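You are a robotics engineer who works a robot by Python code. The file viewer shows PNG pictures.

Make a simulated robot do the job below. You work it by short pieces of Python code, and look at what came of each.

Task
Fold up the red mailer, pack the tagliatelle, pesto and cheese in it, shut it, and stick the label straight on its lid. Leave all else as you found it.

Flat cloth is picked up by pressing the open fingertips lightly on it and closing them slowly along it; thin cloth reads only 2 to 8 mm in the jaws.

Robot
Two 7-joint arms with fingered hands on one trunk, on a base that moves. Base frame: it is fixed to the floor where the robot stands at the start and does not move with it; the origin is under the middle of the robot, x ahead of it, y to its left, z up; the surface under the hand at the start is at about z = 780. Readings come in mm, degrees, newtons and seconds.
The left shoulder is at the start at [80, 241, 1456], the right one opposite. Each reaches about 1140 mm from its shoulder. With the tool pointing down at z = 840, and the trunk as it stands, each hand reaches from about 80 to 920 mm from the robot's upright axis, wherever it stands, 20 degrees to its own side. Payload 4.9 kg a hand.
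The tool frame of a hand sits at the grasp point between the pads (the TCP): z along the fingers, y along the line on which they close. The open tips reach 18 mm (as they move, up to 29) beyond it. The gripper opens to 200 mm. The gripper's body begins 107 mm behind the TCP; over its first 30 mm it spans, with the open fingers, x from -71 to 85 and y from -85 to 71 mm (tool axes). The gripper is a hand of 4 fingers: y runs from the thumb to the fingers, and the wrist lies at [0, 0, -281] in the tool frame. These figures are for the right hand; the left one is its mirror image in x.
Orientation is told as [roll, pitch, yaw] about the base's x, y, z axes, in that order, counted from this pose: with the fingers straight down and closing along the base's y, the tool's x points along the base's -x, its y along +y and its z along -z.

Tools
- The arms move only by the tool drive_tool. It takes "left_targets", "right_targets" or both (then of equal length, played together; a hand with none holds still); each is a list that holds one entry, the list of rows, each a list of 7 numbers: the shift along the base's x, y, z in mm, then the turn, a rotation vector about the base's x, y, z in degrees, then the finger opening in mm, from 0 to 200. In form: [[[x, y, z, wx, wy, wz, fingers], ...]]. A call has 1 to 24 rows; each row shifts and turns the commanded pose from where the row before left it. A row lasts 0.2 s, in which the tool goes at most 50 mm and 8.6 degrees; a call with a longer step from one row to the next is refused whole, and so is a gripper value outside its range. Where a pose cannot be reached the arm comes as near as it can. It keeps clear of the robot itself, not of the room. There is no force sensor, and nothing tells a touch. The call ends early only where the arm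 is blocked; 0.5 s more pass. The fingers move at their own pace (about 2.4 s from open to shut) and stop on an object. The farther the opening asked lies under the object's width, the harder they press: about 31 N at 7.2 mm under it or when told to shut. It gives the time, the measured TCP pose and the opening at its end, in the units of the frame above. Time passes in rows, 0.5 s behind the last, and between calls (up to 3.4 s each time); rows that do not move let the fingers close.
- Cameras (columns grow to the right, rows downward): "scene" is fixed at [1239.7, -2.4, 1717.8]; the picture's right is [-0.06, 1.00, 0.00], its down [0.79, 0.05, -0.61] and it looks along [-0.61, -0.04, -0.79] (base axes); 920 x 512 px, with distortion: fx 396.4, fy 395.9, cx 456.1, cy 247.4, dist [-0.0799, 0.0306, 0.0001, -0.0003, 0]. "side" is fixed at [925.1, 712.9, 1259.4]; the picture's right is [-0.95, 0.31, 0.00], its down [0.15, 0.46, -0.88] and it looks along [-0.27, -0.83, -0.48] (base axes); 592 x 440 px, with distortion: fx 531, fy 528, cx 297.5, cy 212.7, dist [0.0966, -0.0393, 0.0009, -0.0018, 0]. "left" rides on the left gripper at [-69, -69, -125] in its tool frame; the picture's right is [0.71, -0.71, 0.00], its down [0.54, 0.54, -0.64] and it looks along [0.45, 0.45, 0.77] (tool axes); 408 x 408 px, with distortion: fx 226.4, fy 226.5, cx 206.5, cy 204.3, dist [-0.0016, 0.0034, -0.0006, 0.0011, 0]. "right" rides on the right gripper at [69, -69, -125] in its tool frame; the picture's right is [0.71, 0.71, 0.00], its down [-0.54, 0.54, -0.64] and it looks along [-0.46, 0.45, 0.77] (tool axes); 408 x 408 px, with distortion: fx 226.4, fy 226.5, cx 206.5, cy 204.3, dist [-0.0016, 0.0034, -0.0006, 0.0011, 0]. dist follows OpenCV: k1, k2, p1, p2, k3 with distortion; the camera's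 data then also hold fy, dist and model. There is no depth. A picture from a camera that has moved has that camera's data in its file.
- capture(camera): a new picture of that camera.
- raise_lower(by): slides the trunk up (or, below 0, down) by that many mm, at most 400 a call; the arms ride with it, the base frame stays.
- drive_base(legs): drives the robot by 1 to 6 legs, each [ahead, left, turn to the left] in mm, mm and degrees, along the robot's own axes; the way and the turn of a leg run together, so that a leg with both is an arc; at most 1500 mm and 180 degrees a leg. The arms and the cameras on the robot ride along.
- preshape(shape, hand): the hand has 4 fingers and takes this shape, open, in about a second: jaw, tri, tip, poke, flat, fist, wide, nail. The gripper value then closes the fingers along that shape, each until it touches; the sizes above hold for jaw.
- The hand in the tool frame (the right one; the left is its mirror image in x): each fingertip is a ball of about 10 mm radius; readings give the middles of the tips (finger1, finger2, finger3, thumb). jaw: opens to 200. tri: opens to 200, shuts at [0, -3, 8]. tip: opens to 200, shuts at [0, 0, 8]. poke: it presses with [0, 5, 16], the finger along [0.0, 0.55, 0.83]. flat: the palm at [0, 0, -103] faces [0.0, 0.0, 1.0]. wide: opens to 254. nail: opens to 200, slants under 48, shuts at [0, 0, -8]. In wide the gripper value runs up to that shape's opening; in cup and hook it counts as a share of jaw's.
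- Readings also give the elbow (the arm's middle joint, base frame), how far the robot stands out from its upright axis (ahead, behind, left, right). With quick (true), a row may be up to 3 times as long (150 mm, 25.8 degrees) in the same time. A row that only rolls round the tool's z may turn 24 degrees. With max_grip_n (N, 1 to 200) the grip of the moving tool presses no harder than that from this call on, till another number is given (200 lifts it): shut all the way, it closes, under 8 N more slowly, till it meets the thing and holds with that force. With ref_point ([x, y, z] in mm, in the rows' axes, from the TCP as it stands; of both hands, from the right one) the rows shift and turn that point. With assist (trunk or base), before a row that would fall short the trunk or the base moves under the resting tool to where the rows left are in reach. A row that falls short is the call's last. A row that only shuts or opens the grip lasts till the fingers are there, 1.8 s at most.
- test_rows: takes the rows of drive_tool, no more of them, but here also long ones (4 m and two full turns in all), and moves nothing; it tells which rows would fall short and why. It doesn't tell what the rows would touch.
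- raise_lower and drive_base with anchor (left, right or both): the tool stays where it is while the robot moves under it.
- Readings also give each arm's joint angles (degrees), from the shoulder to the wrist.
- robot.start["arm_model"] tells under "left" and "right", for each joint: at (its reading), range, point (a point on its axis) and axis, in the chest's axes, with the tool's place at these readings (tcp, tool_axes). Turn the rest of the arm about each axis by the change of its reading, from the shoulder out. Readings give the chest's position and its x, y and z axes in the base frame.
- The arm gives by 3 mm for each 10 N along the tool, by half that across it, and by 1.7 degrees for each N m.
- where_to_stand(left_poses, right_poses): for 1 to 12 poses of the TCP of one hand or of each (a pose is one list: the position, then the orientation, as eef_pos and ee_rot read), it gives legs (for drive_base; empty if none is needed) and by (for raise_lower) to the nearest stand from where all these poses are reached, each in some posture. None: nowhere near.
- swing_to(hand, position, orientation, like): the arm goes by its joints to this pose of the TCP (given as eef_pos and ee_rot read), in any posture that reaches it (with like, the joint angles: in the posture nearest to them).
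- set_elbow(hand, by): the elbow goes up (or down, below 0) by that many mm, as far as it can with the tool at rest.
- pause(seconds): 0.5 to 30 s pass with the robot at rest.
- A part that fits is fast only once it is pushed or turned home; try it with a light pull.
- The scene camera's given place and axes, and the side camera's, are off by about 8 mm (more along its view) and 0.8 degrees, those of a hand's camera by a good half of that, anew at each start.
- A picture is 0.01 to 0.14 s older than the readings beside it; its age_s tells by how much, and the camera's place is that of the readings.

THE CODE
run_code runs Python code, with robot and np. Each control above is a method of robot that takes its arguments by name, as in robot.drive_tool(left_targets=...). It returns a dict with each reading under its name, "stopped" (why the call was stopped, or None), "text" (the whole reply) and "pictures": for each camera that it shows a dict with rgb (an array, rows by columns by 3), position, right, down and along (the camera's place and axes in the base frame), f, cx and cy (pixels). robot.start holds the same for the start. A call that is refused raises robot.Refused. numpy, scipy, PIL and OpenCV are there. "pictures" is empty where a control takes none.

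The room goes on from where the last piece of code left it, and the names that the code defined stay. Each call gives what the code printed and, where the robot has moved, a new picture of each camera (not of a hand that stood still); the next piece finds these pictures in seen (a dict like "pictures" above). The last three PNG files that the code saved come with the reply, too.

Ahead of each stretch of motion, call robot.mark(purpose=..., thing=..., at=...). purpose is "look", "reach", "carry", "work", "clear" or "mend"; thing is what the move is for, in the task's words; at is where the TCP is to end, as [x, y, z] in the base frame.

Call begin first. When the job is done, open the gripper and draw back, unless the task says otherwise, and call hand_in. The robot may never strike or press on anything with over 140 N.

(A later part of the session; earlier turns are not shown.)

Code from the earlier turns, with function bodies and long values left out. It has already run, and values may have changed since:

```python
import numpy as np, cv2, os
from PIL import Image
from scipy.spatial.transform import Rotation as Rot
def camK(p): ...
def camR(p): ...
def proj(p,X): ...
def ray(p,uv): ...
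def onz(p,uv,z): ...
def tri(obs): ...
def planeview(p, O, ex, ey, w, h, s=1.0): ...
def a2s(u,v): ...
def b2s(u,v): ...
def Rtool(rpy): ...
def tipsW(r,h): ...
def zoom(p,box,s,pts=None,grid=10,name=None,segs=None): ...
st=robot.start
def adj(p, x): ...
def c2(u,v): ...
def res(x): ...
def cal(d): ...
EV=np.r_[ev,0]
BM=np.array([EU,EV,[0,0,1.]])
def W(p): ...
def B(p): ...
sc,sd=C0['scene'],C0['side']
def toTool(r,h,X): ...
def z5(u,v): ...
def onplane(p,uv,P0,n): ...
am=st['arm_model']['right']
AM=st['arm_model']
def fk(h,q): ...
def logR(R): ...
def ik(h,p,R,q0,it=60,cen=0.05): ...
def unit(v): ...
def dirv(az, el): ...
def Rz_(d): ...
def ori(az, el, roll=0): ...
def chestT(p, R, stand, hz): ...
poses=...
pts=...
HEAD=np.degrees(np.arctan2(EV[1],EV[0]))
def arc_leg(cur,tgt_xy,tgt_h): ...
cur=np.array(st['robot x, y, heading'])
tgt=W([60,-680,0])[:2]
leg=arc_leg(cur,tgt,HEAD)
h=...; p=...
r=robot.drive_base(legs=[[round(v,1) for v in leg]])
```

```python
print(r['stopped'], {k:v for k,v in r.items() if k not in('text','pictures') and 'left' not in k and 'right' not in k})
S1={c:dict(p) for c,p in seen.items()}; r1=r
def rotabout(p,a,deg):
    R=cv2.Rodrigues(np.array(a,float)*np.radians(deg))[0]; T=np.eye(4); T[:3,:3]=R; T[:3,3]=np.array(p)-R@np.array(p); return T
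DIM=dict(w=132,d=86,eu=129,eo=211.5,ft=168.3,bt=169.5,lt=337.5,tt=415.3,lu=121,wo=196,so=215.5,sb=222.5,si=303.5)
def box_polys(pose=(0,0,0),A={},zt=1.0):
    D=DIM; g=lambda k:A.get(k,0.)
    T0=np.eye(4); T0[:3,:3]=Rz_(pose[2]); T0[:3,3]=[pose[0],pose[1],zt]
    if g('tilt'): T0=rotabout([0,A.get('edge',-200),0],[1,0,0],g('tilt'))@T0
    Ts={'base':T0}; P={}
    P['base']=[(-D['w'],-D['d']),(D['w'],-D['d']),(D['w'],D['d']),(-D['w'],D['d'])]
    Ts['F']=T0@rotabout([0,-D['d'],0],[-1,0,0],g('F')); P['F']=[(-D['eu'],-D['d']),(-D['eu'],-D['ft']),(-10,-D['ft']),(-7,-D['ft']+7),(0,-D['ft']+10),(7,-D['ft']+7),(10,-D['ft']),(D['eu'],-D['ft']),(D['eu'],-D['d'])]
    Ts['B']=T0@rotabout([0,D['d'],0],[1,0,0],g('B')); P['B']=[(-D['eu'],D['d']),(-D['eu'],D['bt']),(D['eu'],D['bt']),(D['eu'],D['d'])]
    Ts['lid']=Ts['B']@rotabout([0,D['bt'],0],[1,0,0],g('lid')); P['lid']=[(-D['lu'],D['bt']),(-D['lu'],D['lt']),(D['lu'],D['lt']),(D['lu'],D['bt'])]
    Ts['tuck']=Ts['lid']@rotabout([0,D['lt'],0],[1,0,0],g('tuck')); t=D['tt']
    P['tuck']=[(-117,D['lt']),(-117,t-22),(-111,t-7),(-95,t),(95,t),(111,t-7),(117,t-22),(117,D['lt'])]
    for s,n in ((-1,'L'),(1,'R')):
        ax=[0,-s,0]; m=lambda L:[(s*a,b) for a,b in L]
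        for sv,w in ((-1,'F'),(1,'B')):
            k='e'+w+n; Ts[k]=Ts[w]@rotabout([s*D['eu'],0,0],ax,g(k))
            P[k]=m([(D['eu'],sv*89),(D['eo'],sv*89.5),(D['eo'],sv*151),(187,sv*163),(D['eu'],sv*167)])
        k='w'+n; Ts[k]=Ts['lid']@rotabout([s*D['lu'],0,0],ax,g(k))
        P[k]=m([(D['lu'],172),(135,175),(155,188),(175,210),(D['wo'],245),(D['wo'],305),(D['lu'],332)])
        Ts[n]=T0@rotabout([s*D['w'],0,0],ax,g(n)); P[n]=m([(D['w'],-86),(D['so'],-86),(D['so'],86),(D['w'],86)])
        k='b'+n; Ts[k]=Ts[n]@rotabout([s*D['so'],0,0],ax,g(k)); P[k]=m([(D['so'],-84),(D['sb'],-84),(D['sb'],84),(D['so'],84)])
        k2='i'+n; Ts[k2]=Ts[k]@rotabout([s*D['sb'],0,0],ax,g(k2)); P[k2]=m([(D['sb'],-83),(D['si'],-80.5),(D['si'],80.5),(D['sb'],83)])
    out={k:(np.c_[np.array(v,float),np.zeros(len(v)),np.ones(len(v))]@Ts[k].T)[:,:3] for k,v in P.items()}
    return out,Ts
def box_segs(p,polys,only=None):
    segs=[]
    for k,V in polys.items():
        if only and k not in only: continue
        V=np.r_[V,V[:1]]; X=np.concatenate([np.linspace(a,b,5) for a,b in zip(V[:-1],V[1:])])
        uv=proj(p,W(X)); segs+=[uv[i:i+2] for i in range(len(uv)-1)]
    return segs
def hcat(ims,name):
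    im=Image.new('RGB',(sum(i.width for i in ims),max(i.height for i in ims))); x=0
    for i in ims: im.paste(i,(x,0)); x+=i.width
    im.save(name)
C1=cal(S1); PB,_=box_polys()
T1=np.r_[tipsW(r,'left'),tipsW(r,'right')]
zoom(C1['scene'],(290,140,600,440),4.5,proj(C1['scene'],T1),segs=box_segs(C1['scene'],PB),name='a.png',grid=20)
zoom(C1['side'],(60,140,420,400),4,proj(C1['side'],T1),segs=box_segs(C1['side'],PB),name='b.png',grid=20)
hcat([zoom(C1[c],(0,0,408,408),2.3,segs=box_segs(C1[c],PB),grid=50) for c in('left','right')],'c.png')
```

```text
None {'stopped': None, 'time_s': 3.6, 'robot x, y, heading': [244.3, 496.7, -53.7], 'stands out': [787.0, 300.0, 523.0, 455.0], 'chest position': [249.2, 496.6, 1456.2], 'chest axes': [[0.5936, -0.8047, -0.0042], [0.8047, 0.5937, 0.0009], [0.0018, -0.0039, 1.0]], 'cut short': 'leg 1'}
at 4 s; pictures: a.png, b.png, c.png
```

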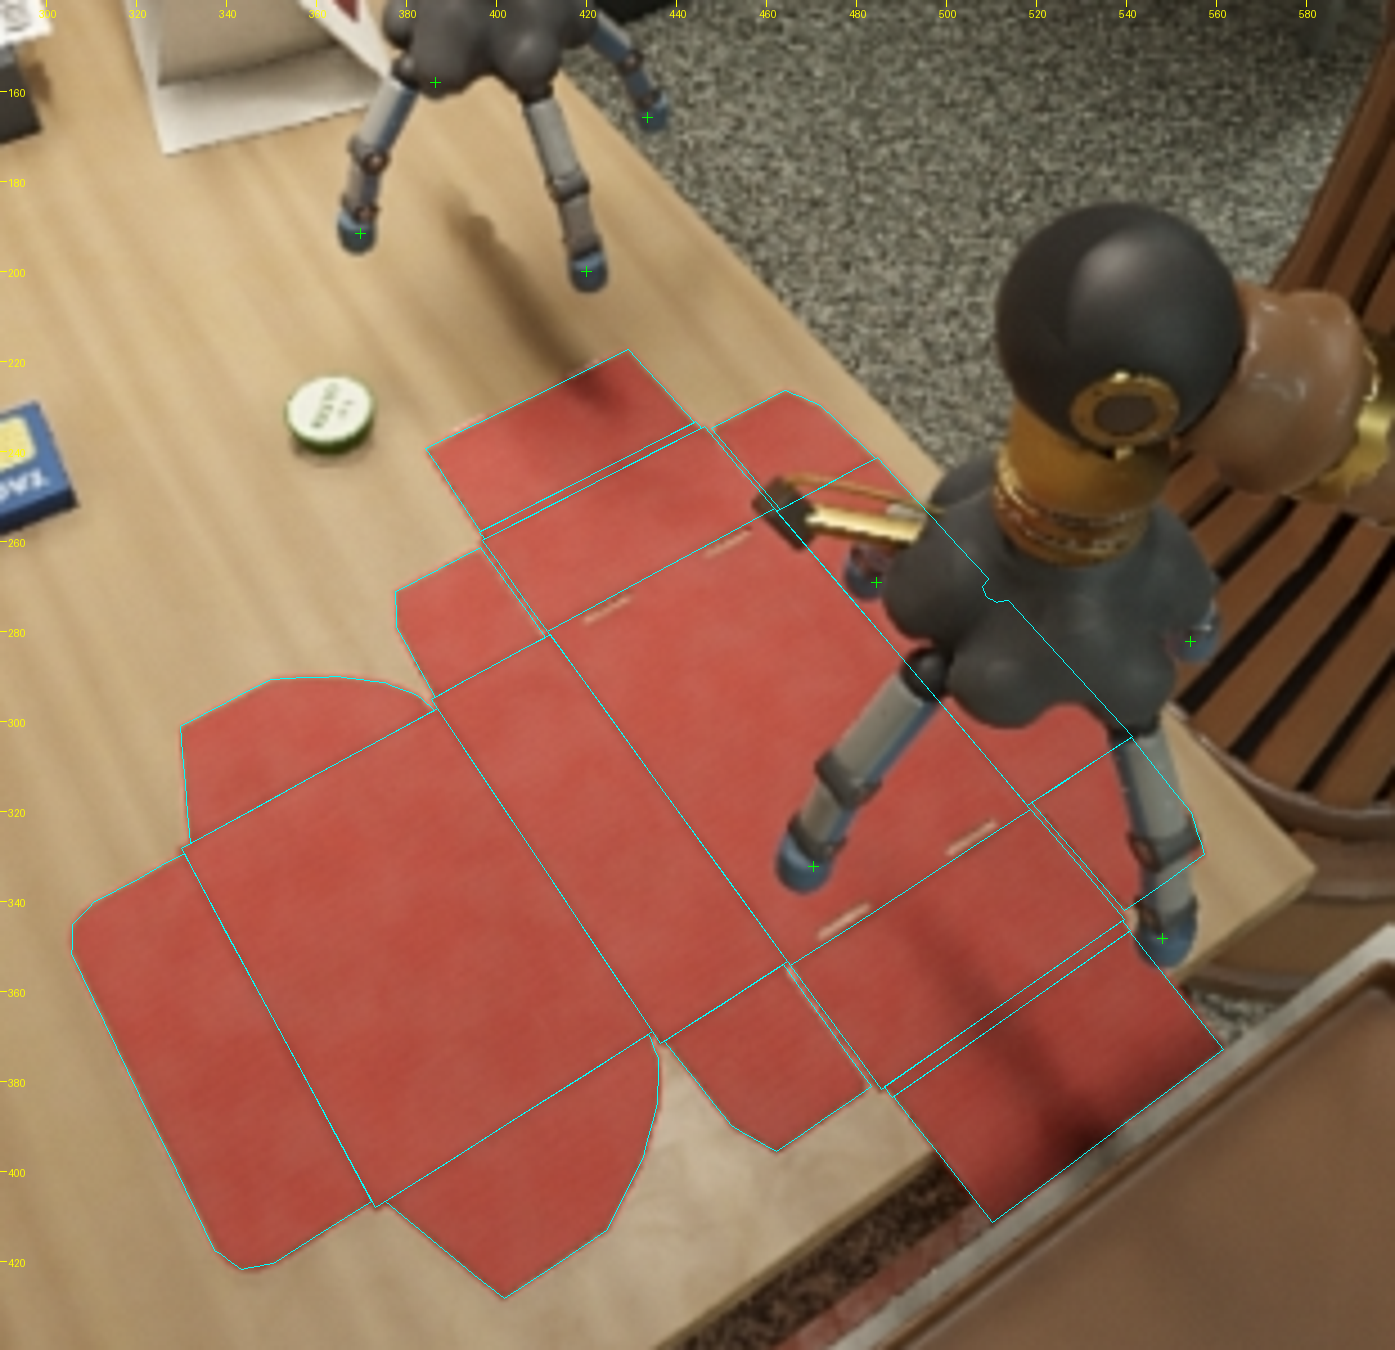

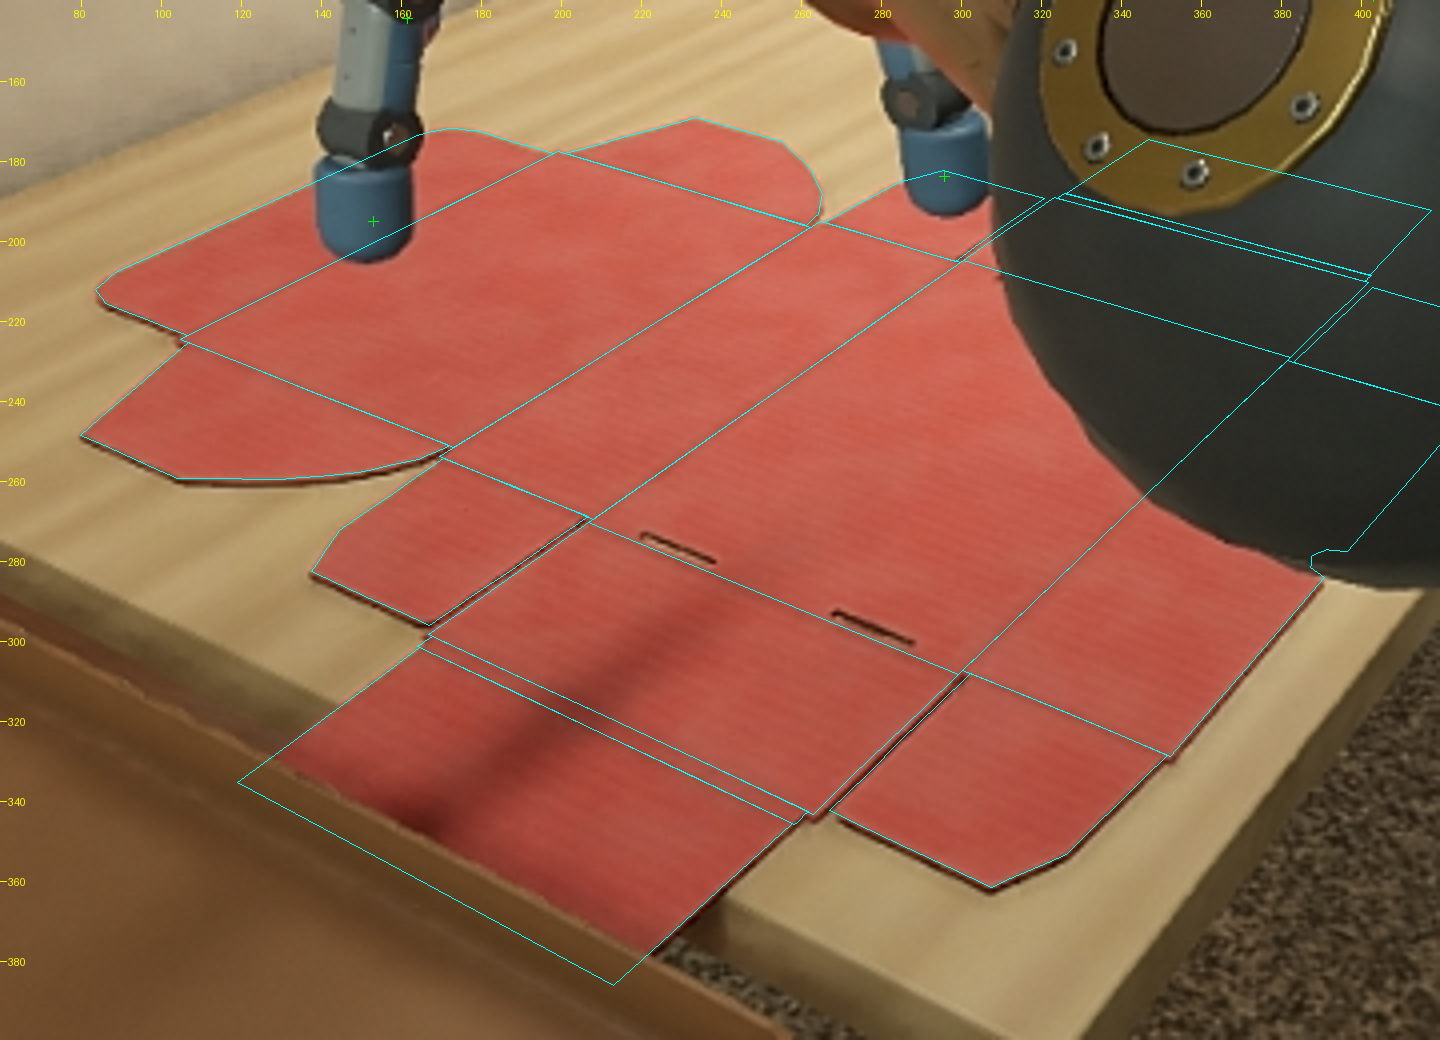

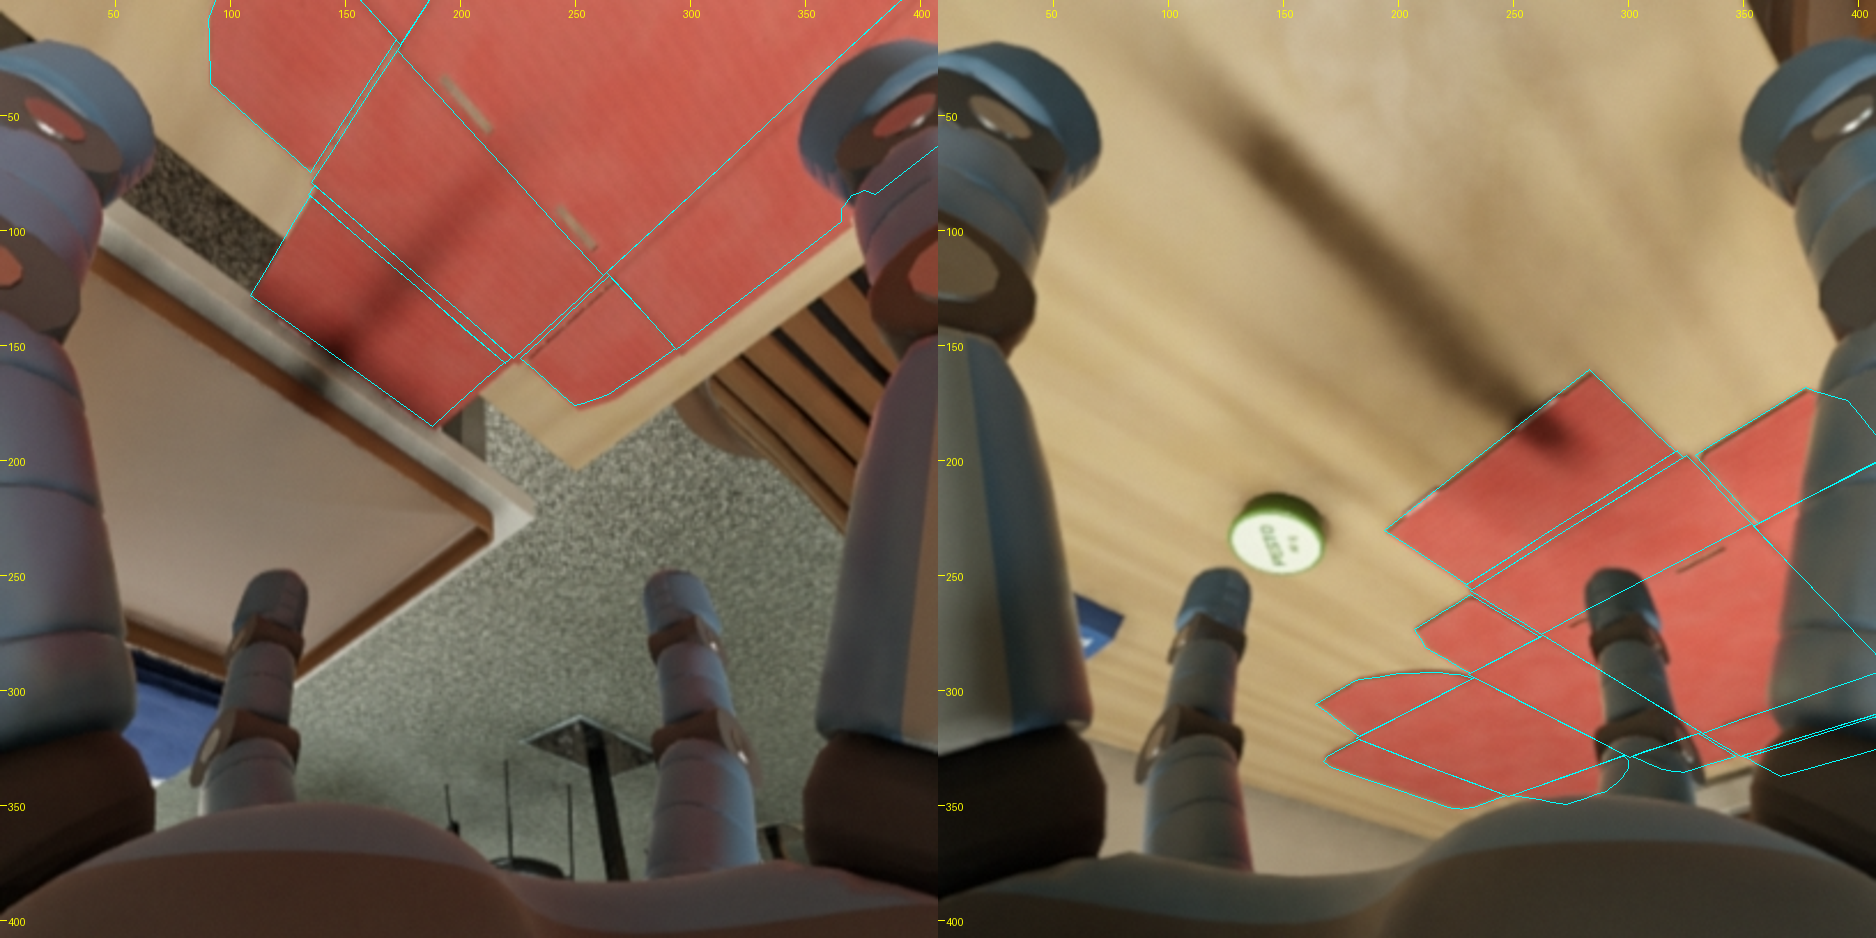

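```python
from scipy.interpolate import PchipInterpolator
from scipy.spatial.transform import RotationSpline, Slerp
import json
LAST=r
def meas(h,r=None):
    r=r or LAST; return B(r[h+'_eef_pos']), BM@Rtool(r[h+'_ee_rot'])
def tipsT(h,r=None): return B(tipsW(r or LAST,h))
CMD={}
def sync(h,g=None):
    p,R=meas(h); CMD[h]=(p,R,g if g is not None else CMD[h][2])
sync('left',200); sync('right',200)
def ang(Ra,Rb): return np.degrees(np.linalg.norm(logR(Rb@Ra.T)))
def path(h,wps,step=40,rstep=7.5,n=None,start=None,smooth=True):
    """wps: list of (pos,R or None,grip or None[,step]); gives poses, one per row"""
    K=[start or CMD[h]]; t=[0.]
    for w in wps:
        p=np.array(w[0],float); R=K[-1][1] if len(w)<2 or w[1] is None else w[1]; g=K[-1][2] if len(w)<3 or w[2] is None else w[2]
        s=w[3] if len(w)>3 else step
        t.append(t[-1]+max(np.linalg.norm(p-K[-1][0])/s,ang(K[-1][1],R)/rstep,0.2)); K.append((p,R,g))
    t=np.array(t); P=np.array([k[0] for k in K])
    fp=PchipInterpolator(t,P) if smooth and len(K)>2 else (lambda x:np.array([np.interp(x,t,P[:,i]) for i in range(3)]))
    fr=Slerp(t,Rot.from_matrix(np.array([k[1] for k in K])))
    N=max(n or 0,int(np.ceil(t[-1]-1e-6)))
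    while True:
        ts=np.minimum(np.linspace(0,t[-1],N+1),t[-1]); out=[(np.array(fp(x)),fr(x).as_matrix(),K[min(len(K)-1,max(1,np.searchsorted(t,x-1e-9)))][2]) for x in ts]
        if max(np.linalg.norm(a[0]-b[0]) for a,b in zip(out[:-1],out[1:]))<49 and max(ang(a[1],b[1]) for a,b in zip(out[:-1],out[1:]))<8.4: return out[1:]
        N+=1
def rows_of(h,poses,start=None):
    c=start or CMD[h]; rows=[]
    for q in poses:
        rows.append([float(x) for x in np.r_[(q[0]-c[0])@BM,np.degrees(logR(q[1]@c[1].T))@BM,q[2]]]); c=q
    return rows
def pad(L,R):
    n=max(len(L or []),len(R or []))
    f=lambda X:(list(X)+[X[-1]]*(n-len(X))) if X else None
    return f(L),f(R)
def azel(R):
    z=R[:,2]; az=np.degrees(np.arctan2(z[0],z[1])); el=np.degrees(np.arcsin(np.clip(-z[2],-1,1))); M=ori(az,el).T@R
    return np.round([az,el,np.degrees(np.arctan2(M[1,0],M[0,0]))],1)
def report(r=None):
    r=r or LAST
    for h in('left','right'):
        p,R=meas(h,r); print(h,'pos',p.round(1),'err',(p-CMD[h][0]).round(1),'roterr',np.degrees(logR(R@CMD[h][1].T)).round(1),'azelroll',azel(R),'w',r[h+'_gripper_width'],'q',r[h+'_joint angles'],'elbow',B(r[h+'_elbow']).round())
        print('   tips',tipsT(h,r).round(1).tolist())
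    print('t',r['time_s'],'stopped',r['stopped'],'chest z',r['chest position'][2],{k:v for k,v in r.items() if k not in st and k!='text'})
def run(L=None,R=None,quiet=False,**kw):
    global LAST
    L,R=pad(L,R); n=len(L or R)
    for i in range(0,n,24):
        a={}
        for h,X in(('left',L),('right',R)):
            if X: a[h+'_targets']=[rows_of(h,X[i:i+24])]
        LAST=robot.drive_tool(**a,**kw)
        for h,X in(('left',L),('right',R)):
            if X: CMD[h]=X[i:i+24][-1]
        extra={k:v for k,v in LAST.items() if k not in st and k!='text'}
        if LAST['stopped'] or extra: print('!!',LAST['stopped'],extra)
        if LAST['stopped']: break
    if not quiet: report()
    return LAST
def test(L=None,R=None):
    L,R=pad(L,R); a={}; n=len(L or R); k=int(np.ceil(n/24))
    for h,X in(('left',L),('right',R)):
        if X: a[h+'_targets']=[rows_of(h,X[::-1][::k][::-1])]
    t=robot.test_rows(**a); print(n,'rows:',t['text'])
def toChest(p,R,r=None):
    r=r or LAST; A=np.array(r['chest axes']); return A@(W(p)-r['chest position']), A@BM.T@R
def simarm(h,poses,q=None,every=4):
    q=q if q is not None else LAST[h+'_joint angles']; A=np.array(LAST['chest axes'])
    for i,c in enumerate(poses):
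        q,ep,er,pts=ik(h,*toChest(c[0],c[1]),q,it=12,cen=0.1)
        if i%every==every-1 or i==len(poses)-1: print(' ',h,i,q.round(),round(ep),round(er),'elbow',B(pts[3]@A+LAST['chest position']).round())
    return q
def finger_chain(r,zt=8):
    # radial coordinates (r,z) of base, pip, dip, tip for a jaw tip radius r
    b=np.array([58,-105.]); t=np.array([r,zt]); L1,L2,L3=61,42,23
    for a in np.radians(np.arange(0,60,1.)):
        s=np.sign(r-58) ; d=t-L3*np.array([s*np.sin(a),np.cos(a)]); D=np.linalg.norm(d-b)
        if D<L1+L2-0.3: break
    D=min(D,L1+L2-1e-3); x=(L1**2-L2**2+D*D)/(2*D); y=np.sqrt(max(0,L1**2-x*x)); e=unit(d-b); nrm=np.array([e[1],-e[0]])
    return np.array([b,b+e*x+nrm*y,d,t])
def hand_spheres(h,p,R,w):
    ch=finger_chain(w/2+10); S=[]
    for dx,dy in((1,0),(0,1),(-1,0),(0,-1)):
        for k,(a,b) in enumerate(zip(ch[:-1],ch[1:])):
            for s in np.linspace(0,1,6)[1:]:
                c=a+(b-a)*s; S.append([c[0]*dx,c[0]*dy,c[1],(13,12,10.5)[k]])
    for a in np.radians(np.arange(0,360,30)): S.append([45*np.cos(a),45*np.sin(a),-128,25])
    S+=[[0,0,-165,55],[0,0,-215,42],[0,0,-281,58],[69*(1 if h=='right' else -1)*1.1,-76,-135,22]]
    S=np.array(S); return np.c_[S[:,:3]@R.T+p,S[:,3]]
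def widths(h,poses,w0=None):
    w=LAST[h+'_gripper_width'] if w0 is None else w0; o=[]
    for c in poses: w+=np.clip(c[2]-w,-15,15); o.append(w)
    return o
def lowest(h,poses): return [round((lambda S:(S[:,2]-S[:,3]).min())(hand_spheres(h,c[0],c[1],w))) for c,w in zip(poses,widths(h,poses))]
RH=ori(-30,55,-45); RL=ori(120,27,135)
print(lowest('right',[(np.array([0,0,0]),RH,0)]*20)[-1], lowest('left',[(np.array([0,0,0]),RL,0)]*20)[-1])
pr=path('right',[([200,-70,110],ori(-45,78,-52),0,30),([10,-62,55],RH,0,28),([0,-55,30],RH,0,14)])
pl=path('left',[([-200,60,190],ori(120,62,143),0),([-190,110,90],RL,0)],n=len(pr))
print(lowest('right',pr)); print(lowest('left',pl))
test(pl,pr); simarm('left',pl); simarm('right',pr)
```

```text
-21 -20
[98, 95, 92, 90, 87, 84, 81, 77, 71, 64, 57, 50, 43, 34, 22, 9]
[198, 190, 182, 174, 166, 159, 153, 147, 140, 133, 125, 118, 109, 98, 84, 70]
16 rows: left hand would fall short: row 12, 13, 14, 15, 16 (row 12: the arm is stretched; short by 4.0 mm and 1.0 degrees; the last pose is in reach with the trunk moved by -300.0 mm; with assist the robot looks for a place from which the rows are in reach)
left fingertips at the last pose, as now bent (base frame): [[956.0, -42.0, 798.0], [934.0, 112.0, 799.0], [864.0, 102.0, 937.0], [886.0, -52.0, 937.0]]
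right fingertips at the last pose, as now bent (base frame): [[640.0, 137.0, 761.0], [757.0, 90.0, 849.0], [700.0, -53.0, 850.0], [582.0, -7.0, 761.0]]
  left 3 [ 50.  71. -93.  84.  87. -84. 129.] 0 0 elbow [-477. -273.  529.]
  left 7 [ 44.  69. -91.  62. 102. -85. 115.] 0 0 elbow [-440. -250.  514.]
  left 11 [ 22.  66. -81.  13. 112. -98.  91.] 4 1 elbow [-293. -187.  501.]
  left 15 [ 26.  61. -79.  17. 119. -95.  94.] 53 11 elbow [-315. -212.  464.]
  right 3 [  59.   57. -102.  106.   55.  -82.  -44.] 0 0 elbow [ 592. -386.  426.]
  right 7 [  54.   49. -102.  109.   44.  -78.  -37.] 0 0 elbow [ 541. -383.  377.]
  right 11 [ 51.  30. -99. 107.  20. -73. -27.] 0 0 elbow [ 435. -441.  284.]
  right 15 [ 53.  15. -95.  99.   7. -64. -31.] 0 0 elbow [ 353. -506.  242.]
at 4 s; pictures: scene, side
```

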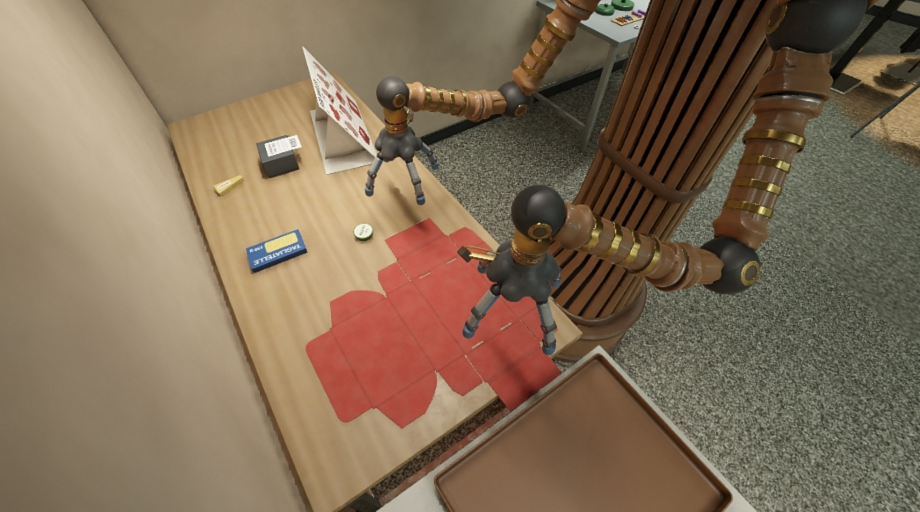

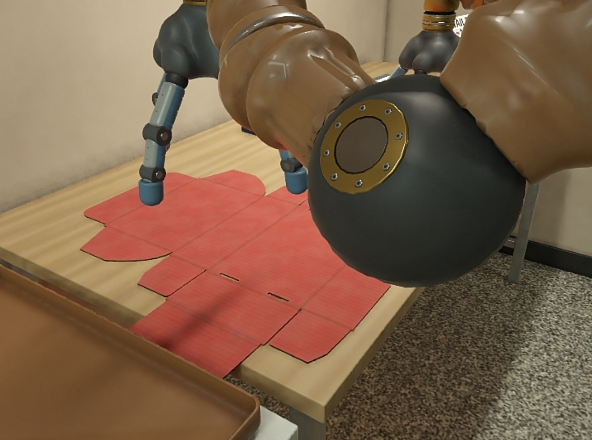

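```python
RL=ori(90,32,135)
pl=path('left',[([-195,25,190],ori(90,64,130),0),([-200,55,100],RL,0)],n=len(pr))
print(lowest('left',pl)); test(pl,pr); simarm('left',pl)
```

```text
[202, 197, 193, 188, 184, 180, 176, 172, 167, 162, 156, 147, 135, 118, 99, 79]
16 rows: every row is in reach
left fingertips at the last pose, as now bent (base frame): [[966.0, 41.0, 811.0], [870.0, 163.0, 811.0], [805.0, 112.0, 943.0], [901.0, -10.0, 943.0]]
right fingertips at the last pose, as now bent (base frame): [[640.0, 137.0, 761.0], [757.0, 90.0, 849.0], [700.0, -53.0, 850.0], [582.0, -7.0, 761.0]]
  left 3 [ 53.  57. -81.  97.  67. -96. 149.] 0 0 elbow [-464. -320.  440.]
  left 7 [  51.   42.  -63.   92.   60. -103.  155.] 0 0 elbow [-408. -356.  358.]
  left 11 [  49.   35.  -49.   83.   63. -100.  151.] 0 0 elbow [-374. -377.  324.]
  left 15 [ 49.  43. -62.  52.  96. -85. 124.] 0 0 elbow [-401. -342.  364.]
at 4 s; pictures: scene, side
```

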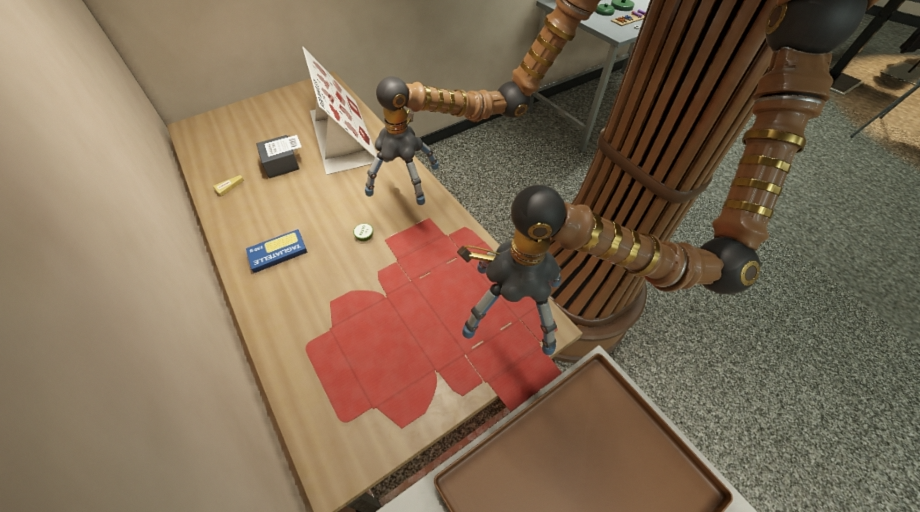

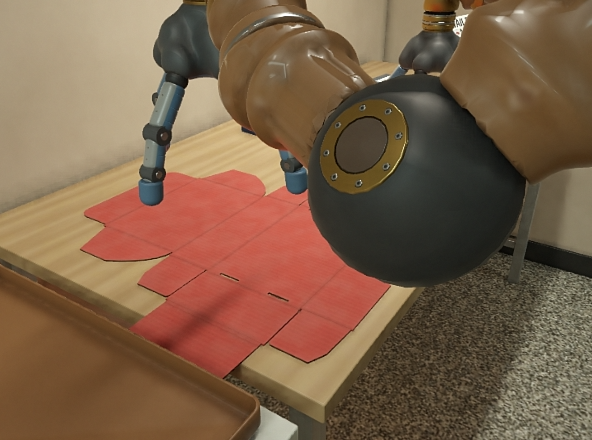

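```python
def mark(purpose,thing,p): robot.mark(purpose=purpose,thing=thing,at=[float(x) for x in W(p).round()])
mark('reach','red mailer (base)',pr[-1][0])
r=run(pl,pr)
print(r['left_fingertips'],r['right_fingertips'])
```

```text
!! None {"left joints allow a turn about the tool's z of": [290.0, -40.0], "right joints allow a turn about the tool's z of": [220.0, -120.0]}
left pos [-200.1   53.1  100.5] err [-0.1 -1.9  0.5] roterr [-0.1  0.1  0.1] azelroll [ 90.   32.1 134.9] w 88.1 q [45.6, 38.3, -49.2, 54.2, 85.7, -90.5, 125.7] elbow [-381. -350.  340.]
   tips [[-212.5, 90.0, 65.6], [-212.5, 16.9, 65.0], [-173.6, 17.0, 127.7], [-172.9, 93.2, 129.2]]
right pos [  3.9 -55.5  42.5] err [ 3.9 -0.5 12.5] roterr [-0.3 -3.  -0.5] azelroll [-25.8  56.7 -49.5] w 96.5 q [11.8, 1.0, -42.0, 101.7, -0.9, -69.0, -46.8] elbow [ 268. -559.  232.]
   tips [[-13.9, -95.7, 13.9], [-49.7, -43.1, 55.4], [18.9, -5.0, 58.8], [56.8, -61.2, 15.6]]
t 7.9 stopped None chest z 1455.9 {"left joints allow a turn about the tool's z of": [290.0, -40.0], "right joints allow a turn about the tool's z of": [220.0, -120.0]}
[[-51.6, -0.6, 8.0], [-0.4, 51.6, 8.3], [51.8, -0.6, 8.0], [-0.8, -55.7, 7.8]] [[51.8, -0.1, 8.3], [0.5, 55.9, 8.2], [-54.6, -0.1, 7.8], [-0.2, -59.2, 7.0]]
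at 8 s; pictures: scene, right, left, side
```

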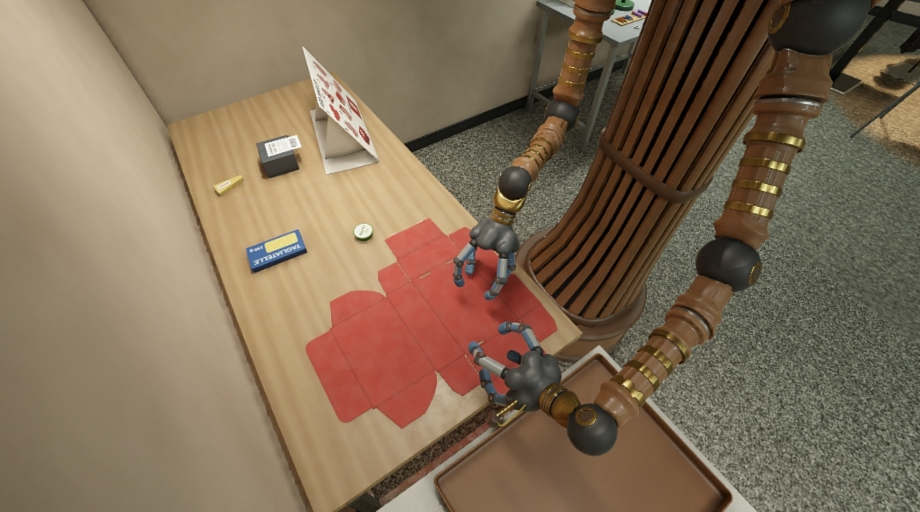

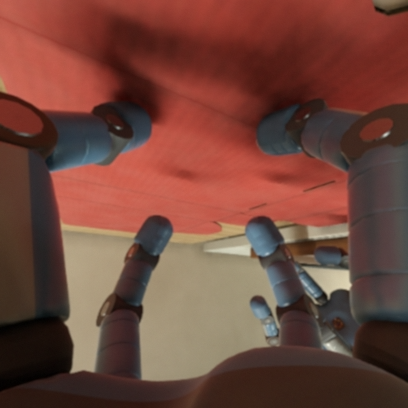

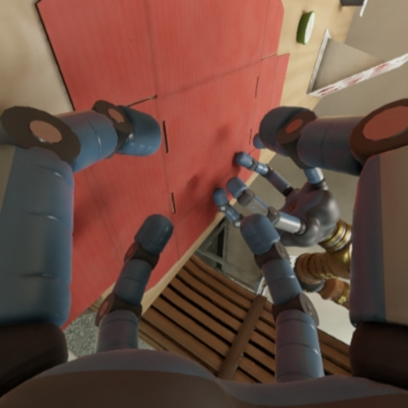

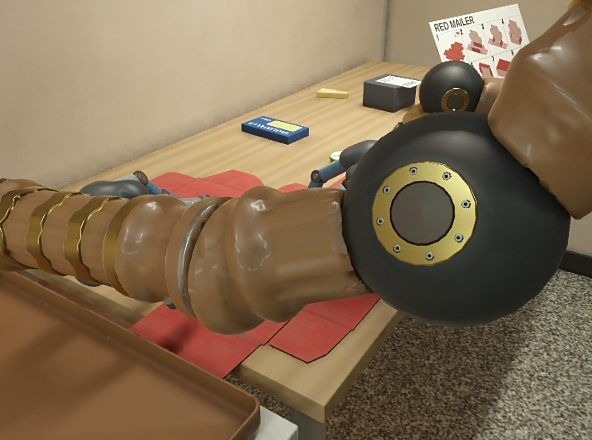

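```python
def look(cams=('scene',)):
    global LAST
    out={}
    for c in cams:
        q=robot.capture(camera=c); out.update(q['pictures'])
        if 'left_eef_pos' in q: LAST=q
    return cal(out)
C=look(('scene','left','right','side')); print(LAST['text']); report()
zoom(C['scene'],(420,200,620,460),5,proj(C['scene'],W(np.r_[tipsT('left'),tipsT('right')])),segs=box_segs(C['scene'],PB),name='a.png',grid=20)
zoom(C['side'],(420,0,550,90),10,name='b.png',grid=0)
```

```text
time_s: 7.9
left_eef_pos: [889.8, 81.6, 880.5]
left_ee_rot: [-48.4, 36.9, -23.6]
left_gripper_width: 88.1
left_shape: jaw
left_fingertips: [[-51.6, -0.6, 8.0], [-0.4, 51.6, 8.3], [51.8, -0.6, 8.0], [-0.8, -55.7, 7.8]]
left_joint angles: [45.6, 38.3, -49.2, 54.2, 85.7, -90.5, 125.7]
left_elbow: [782.0, 510.5, 1120.2]
right_eef_pos: [662.4, 40.4, 822.5]
right_ee_rot: [23.1, -24.7, -71.5]
right_gripper_width: 96.5
right_shape: jaw
right_fingertips: [[51.8, -0.1, 8.3], [0.5, 55.9, 8.2], [-54.6, -0.1, 7.8], [-0.2, -59.2, 7.0]]
right_joint angles: [11.8, 1.0, -42.0, 101.7, -0.9, -69.0, -46.8]
right_elbow: [143.1, 271.9, 1012.3]
left joints allow a turn about the tool's z of: [290.0, -40.0]
right joints allow a turn about the tool's z of: [220.0, -120.0]
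trunk travel left (down, up): [-474.0, 366.0]
robot x, y, heading: [244.5, 496.8, -53.7]
stands out: [844.0, 300.0, 565.0, 332.0]
chest position: [250.6, 500.5, 1455.9]
chest axes: [[0.5939, -0.8046, -0.0017], [0.8046, 0.5939, -0.0007], [0.0016, -0.0009, 1.0]]
left pos [-200.1   53.1  100.5] err [-0.1 -1.9  0.5] roterr [-0.1  0.1  0.1] azelroll [ 90.   32.1 134.9] w 88.1 q [45.6, 38.3, -49.2, 54.2, 85.7, -90.5, 125.7] elbow [-381. -350.  340.]
   tips [[-212.5, 90.0, 65.6], [-212.5, 16.9, 65.0], [-173.6, 17.0, 127.7], [-172.9, 93.2, 129.2]]
right pos [  3.9 -55.5  42.5] err [ 3.9 -0.5 12.5] roterr [-0.3 -3.  -0.5] azelroll [-25.8  56.7 -49.5] w 96.5 q [11.8, 1.0, -42.0, 101.7, -0.9, -69.0, -46.8] elbow [ 268. -559.  232.]
   tips [[-13.9, -95.7, 13.9], [-49.7, -43.1, 55.4], [18.9, -5.0, 58.8], [56.8, -61.2, 15.6]]
t 7.9 stopped None chest z 1455.9 {"left joints allow a turn about the tool's z of": [290.0, -40.0], "right joints allow a turn about the tool's z of": [220.0, -120.0]}
at 10 s; pictures: a.png, b.png
```

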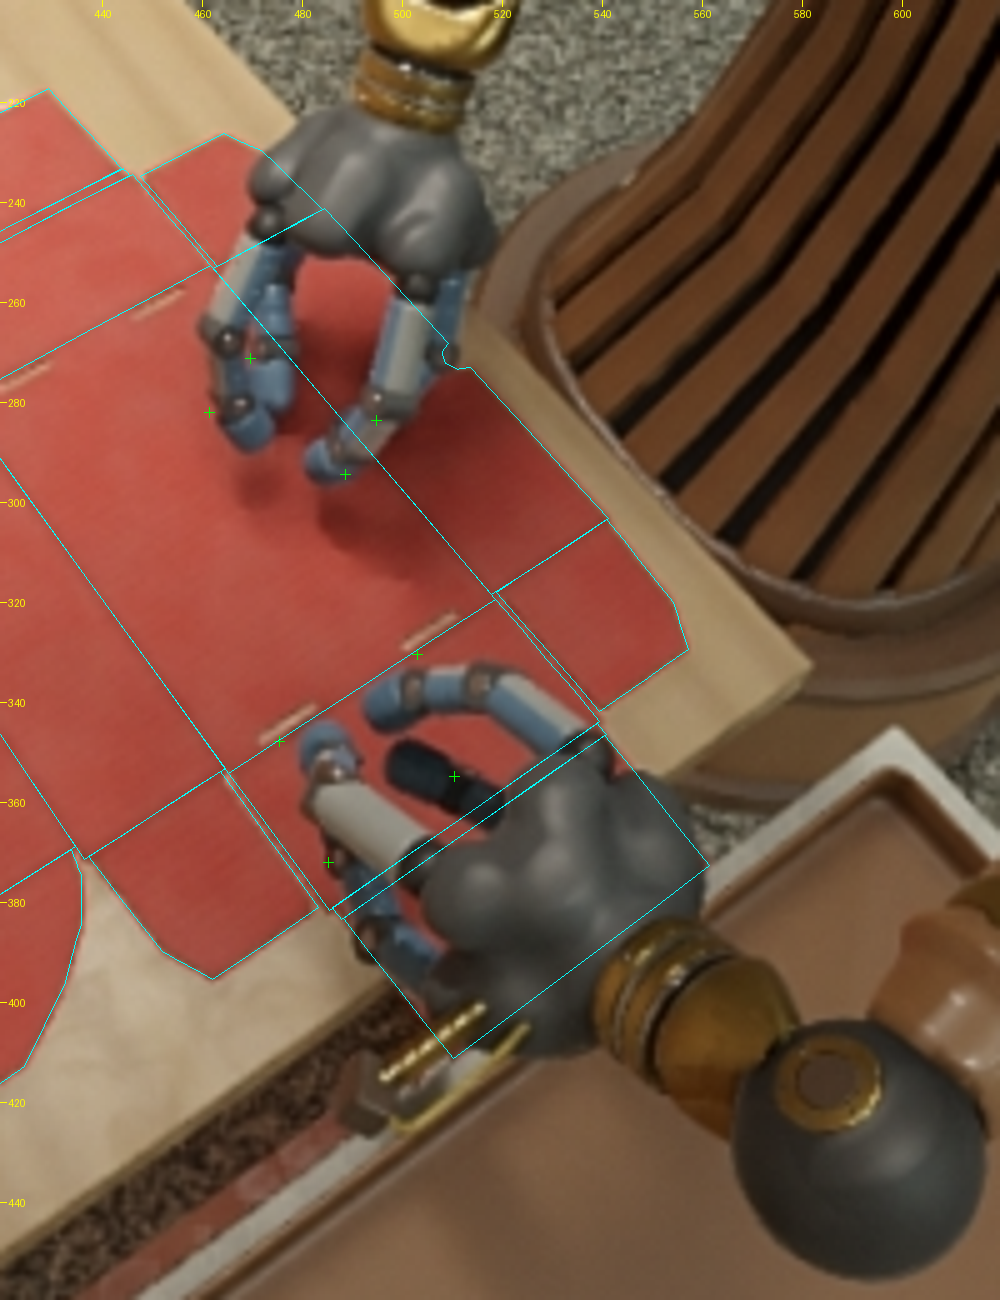

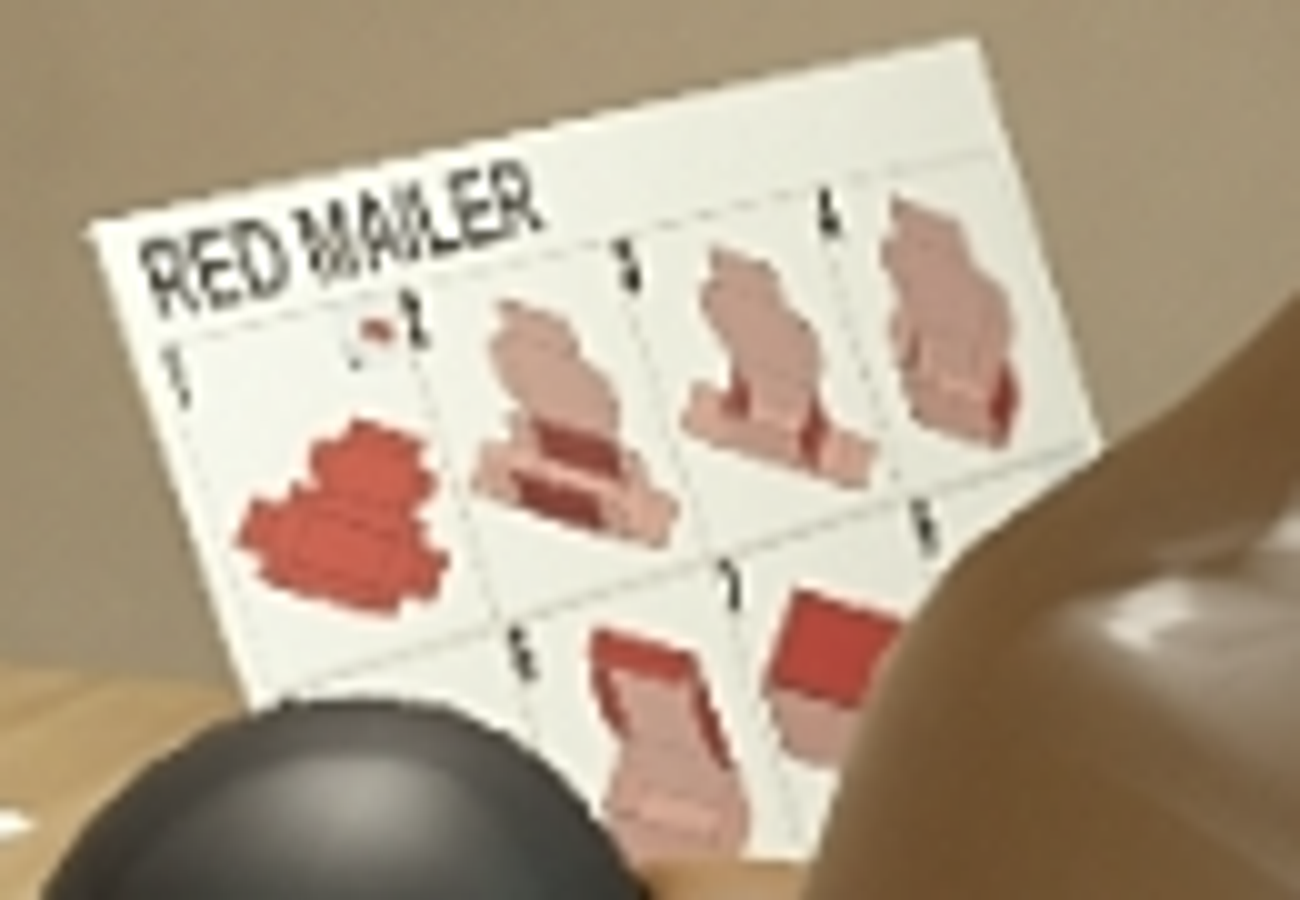

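```python
LAST=robot.pause(seconds=1.5); report(); print(LAST['left_fingertips'],LAST['right_fingertips'])
C=look(('scene','left','right','side'))
zoom(C['scene'],(420,200,620,460),5,proj(C['scene'],W(np.r_[tipsT('left'),tipsT('right')])),name='a.png',grid=20)
hcat([zoom(C[c],(0,0,408,408),2.3,proj(C[c],W(np.r_[tipsT('left'),tipsT('right')])),grid=50) for c in('left','right')],'c.png')
```

```text
left pos [-200.8   53.2  100.5] err [-0.8 -1.8  0.5] roterr [-0.1  0.1  0.1] azelroll [ 90.   32.1 134.9] w 0.2 q [45.9, 38.0, -49.3, 54.9, 85.6, -90.6, 126.1] elbow [-378. -352.  342.]
   tips [[-196.6, 59.7, 92.2], [-196.2, 46.0, 89.0], [-189.0, 46.6, 101.2], [-190.4, 59.7, 100.2]]
right pos [ -0.  -56.4  33.3] err [-0.  -1.4  3.3] roterr [ 0.  -0.1 -0.1] azelroll [-29.7  55.1 -45.2] w 0.0 q [12.7, -0.5, -41.2, 101.0, 1.7, -65.5, -48.6] elbow [ 267. -571.  231.]
   tips [[-5.2, -58.9, 22.6], [-12.3, -50.1, 28.7], [-0.6, -45.0, 29.7], [6.9, -53.8, 22.0]]
t 12.8 stopped None chest z 1455.9 {}
[[-8.0, -1.2, 8.0], [-0.1, 10.3, 10.0], [9.5, -0.1, 9.6], [-0.8, -8.3, 9.0]] [[8.1, 0.0, 9.0], [0.4, 10.2, 10.4], [-8.1, 0.7, 8.8], [0.1, -10.4, 8.6]]
at 13 s; pictures: scene, right, left, side, a.png, c.png
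```

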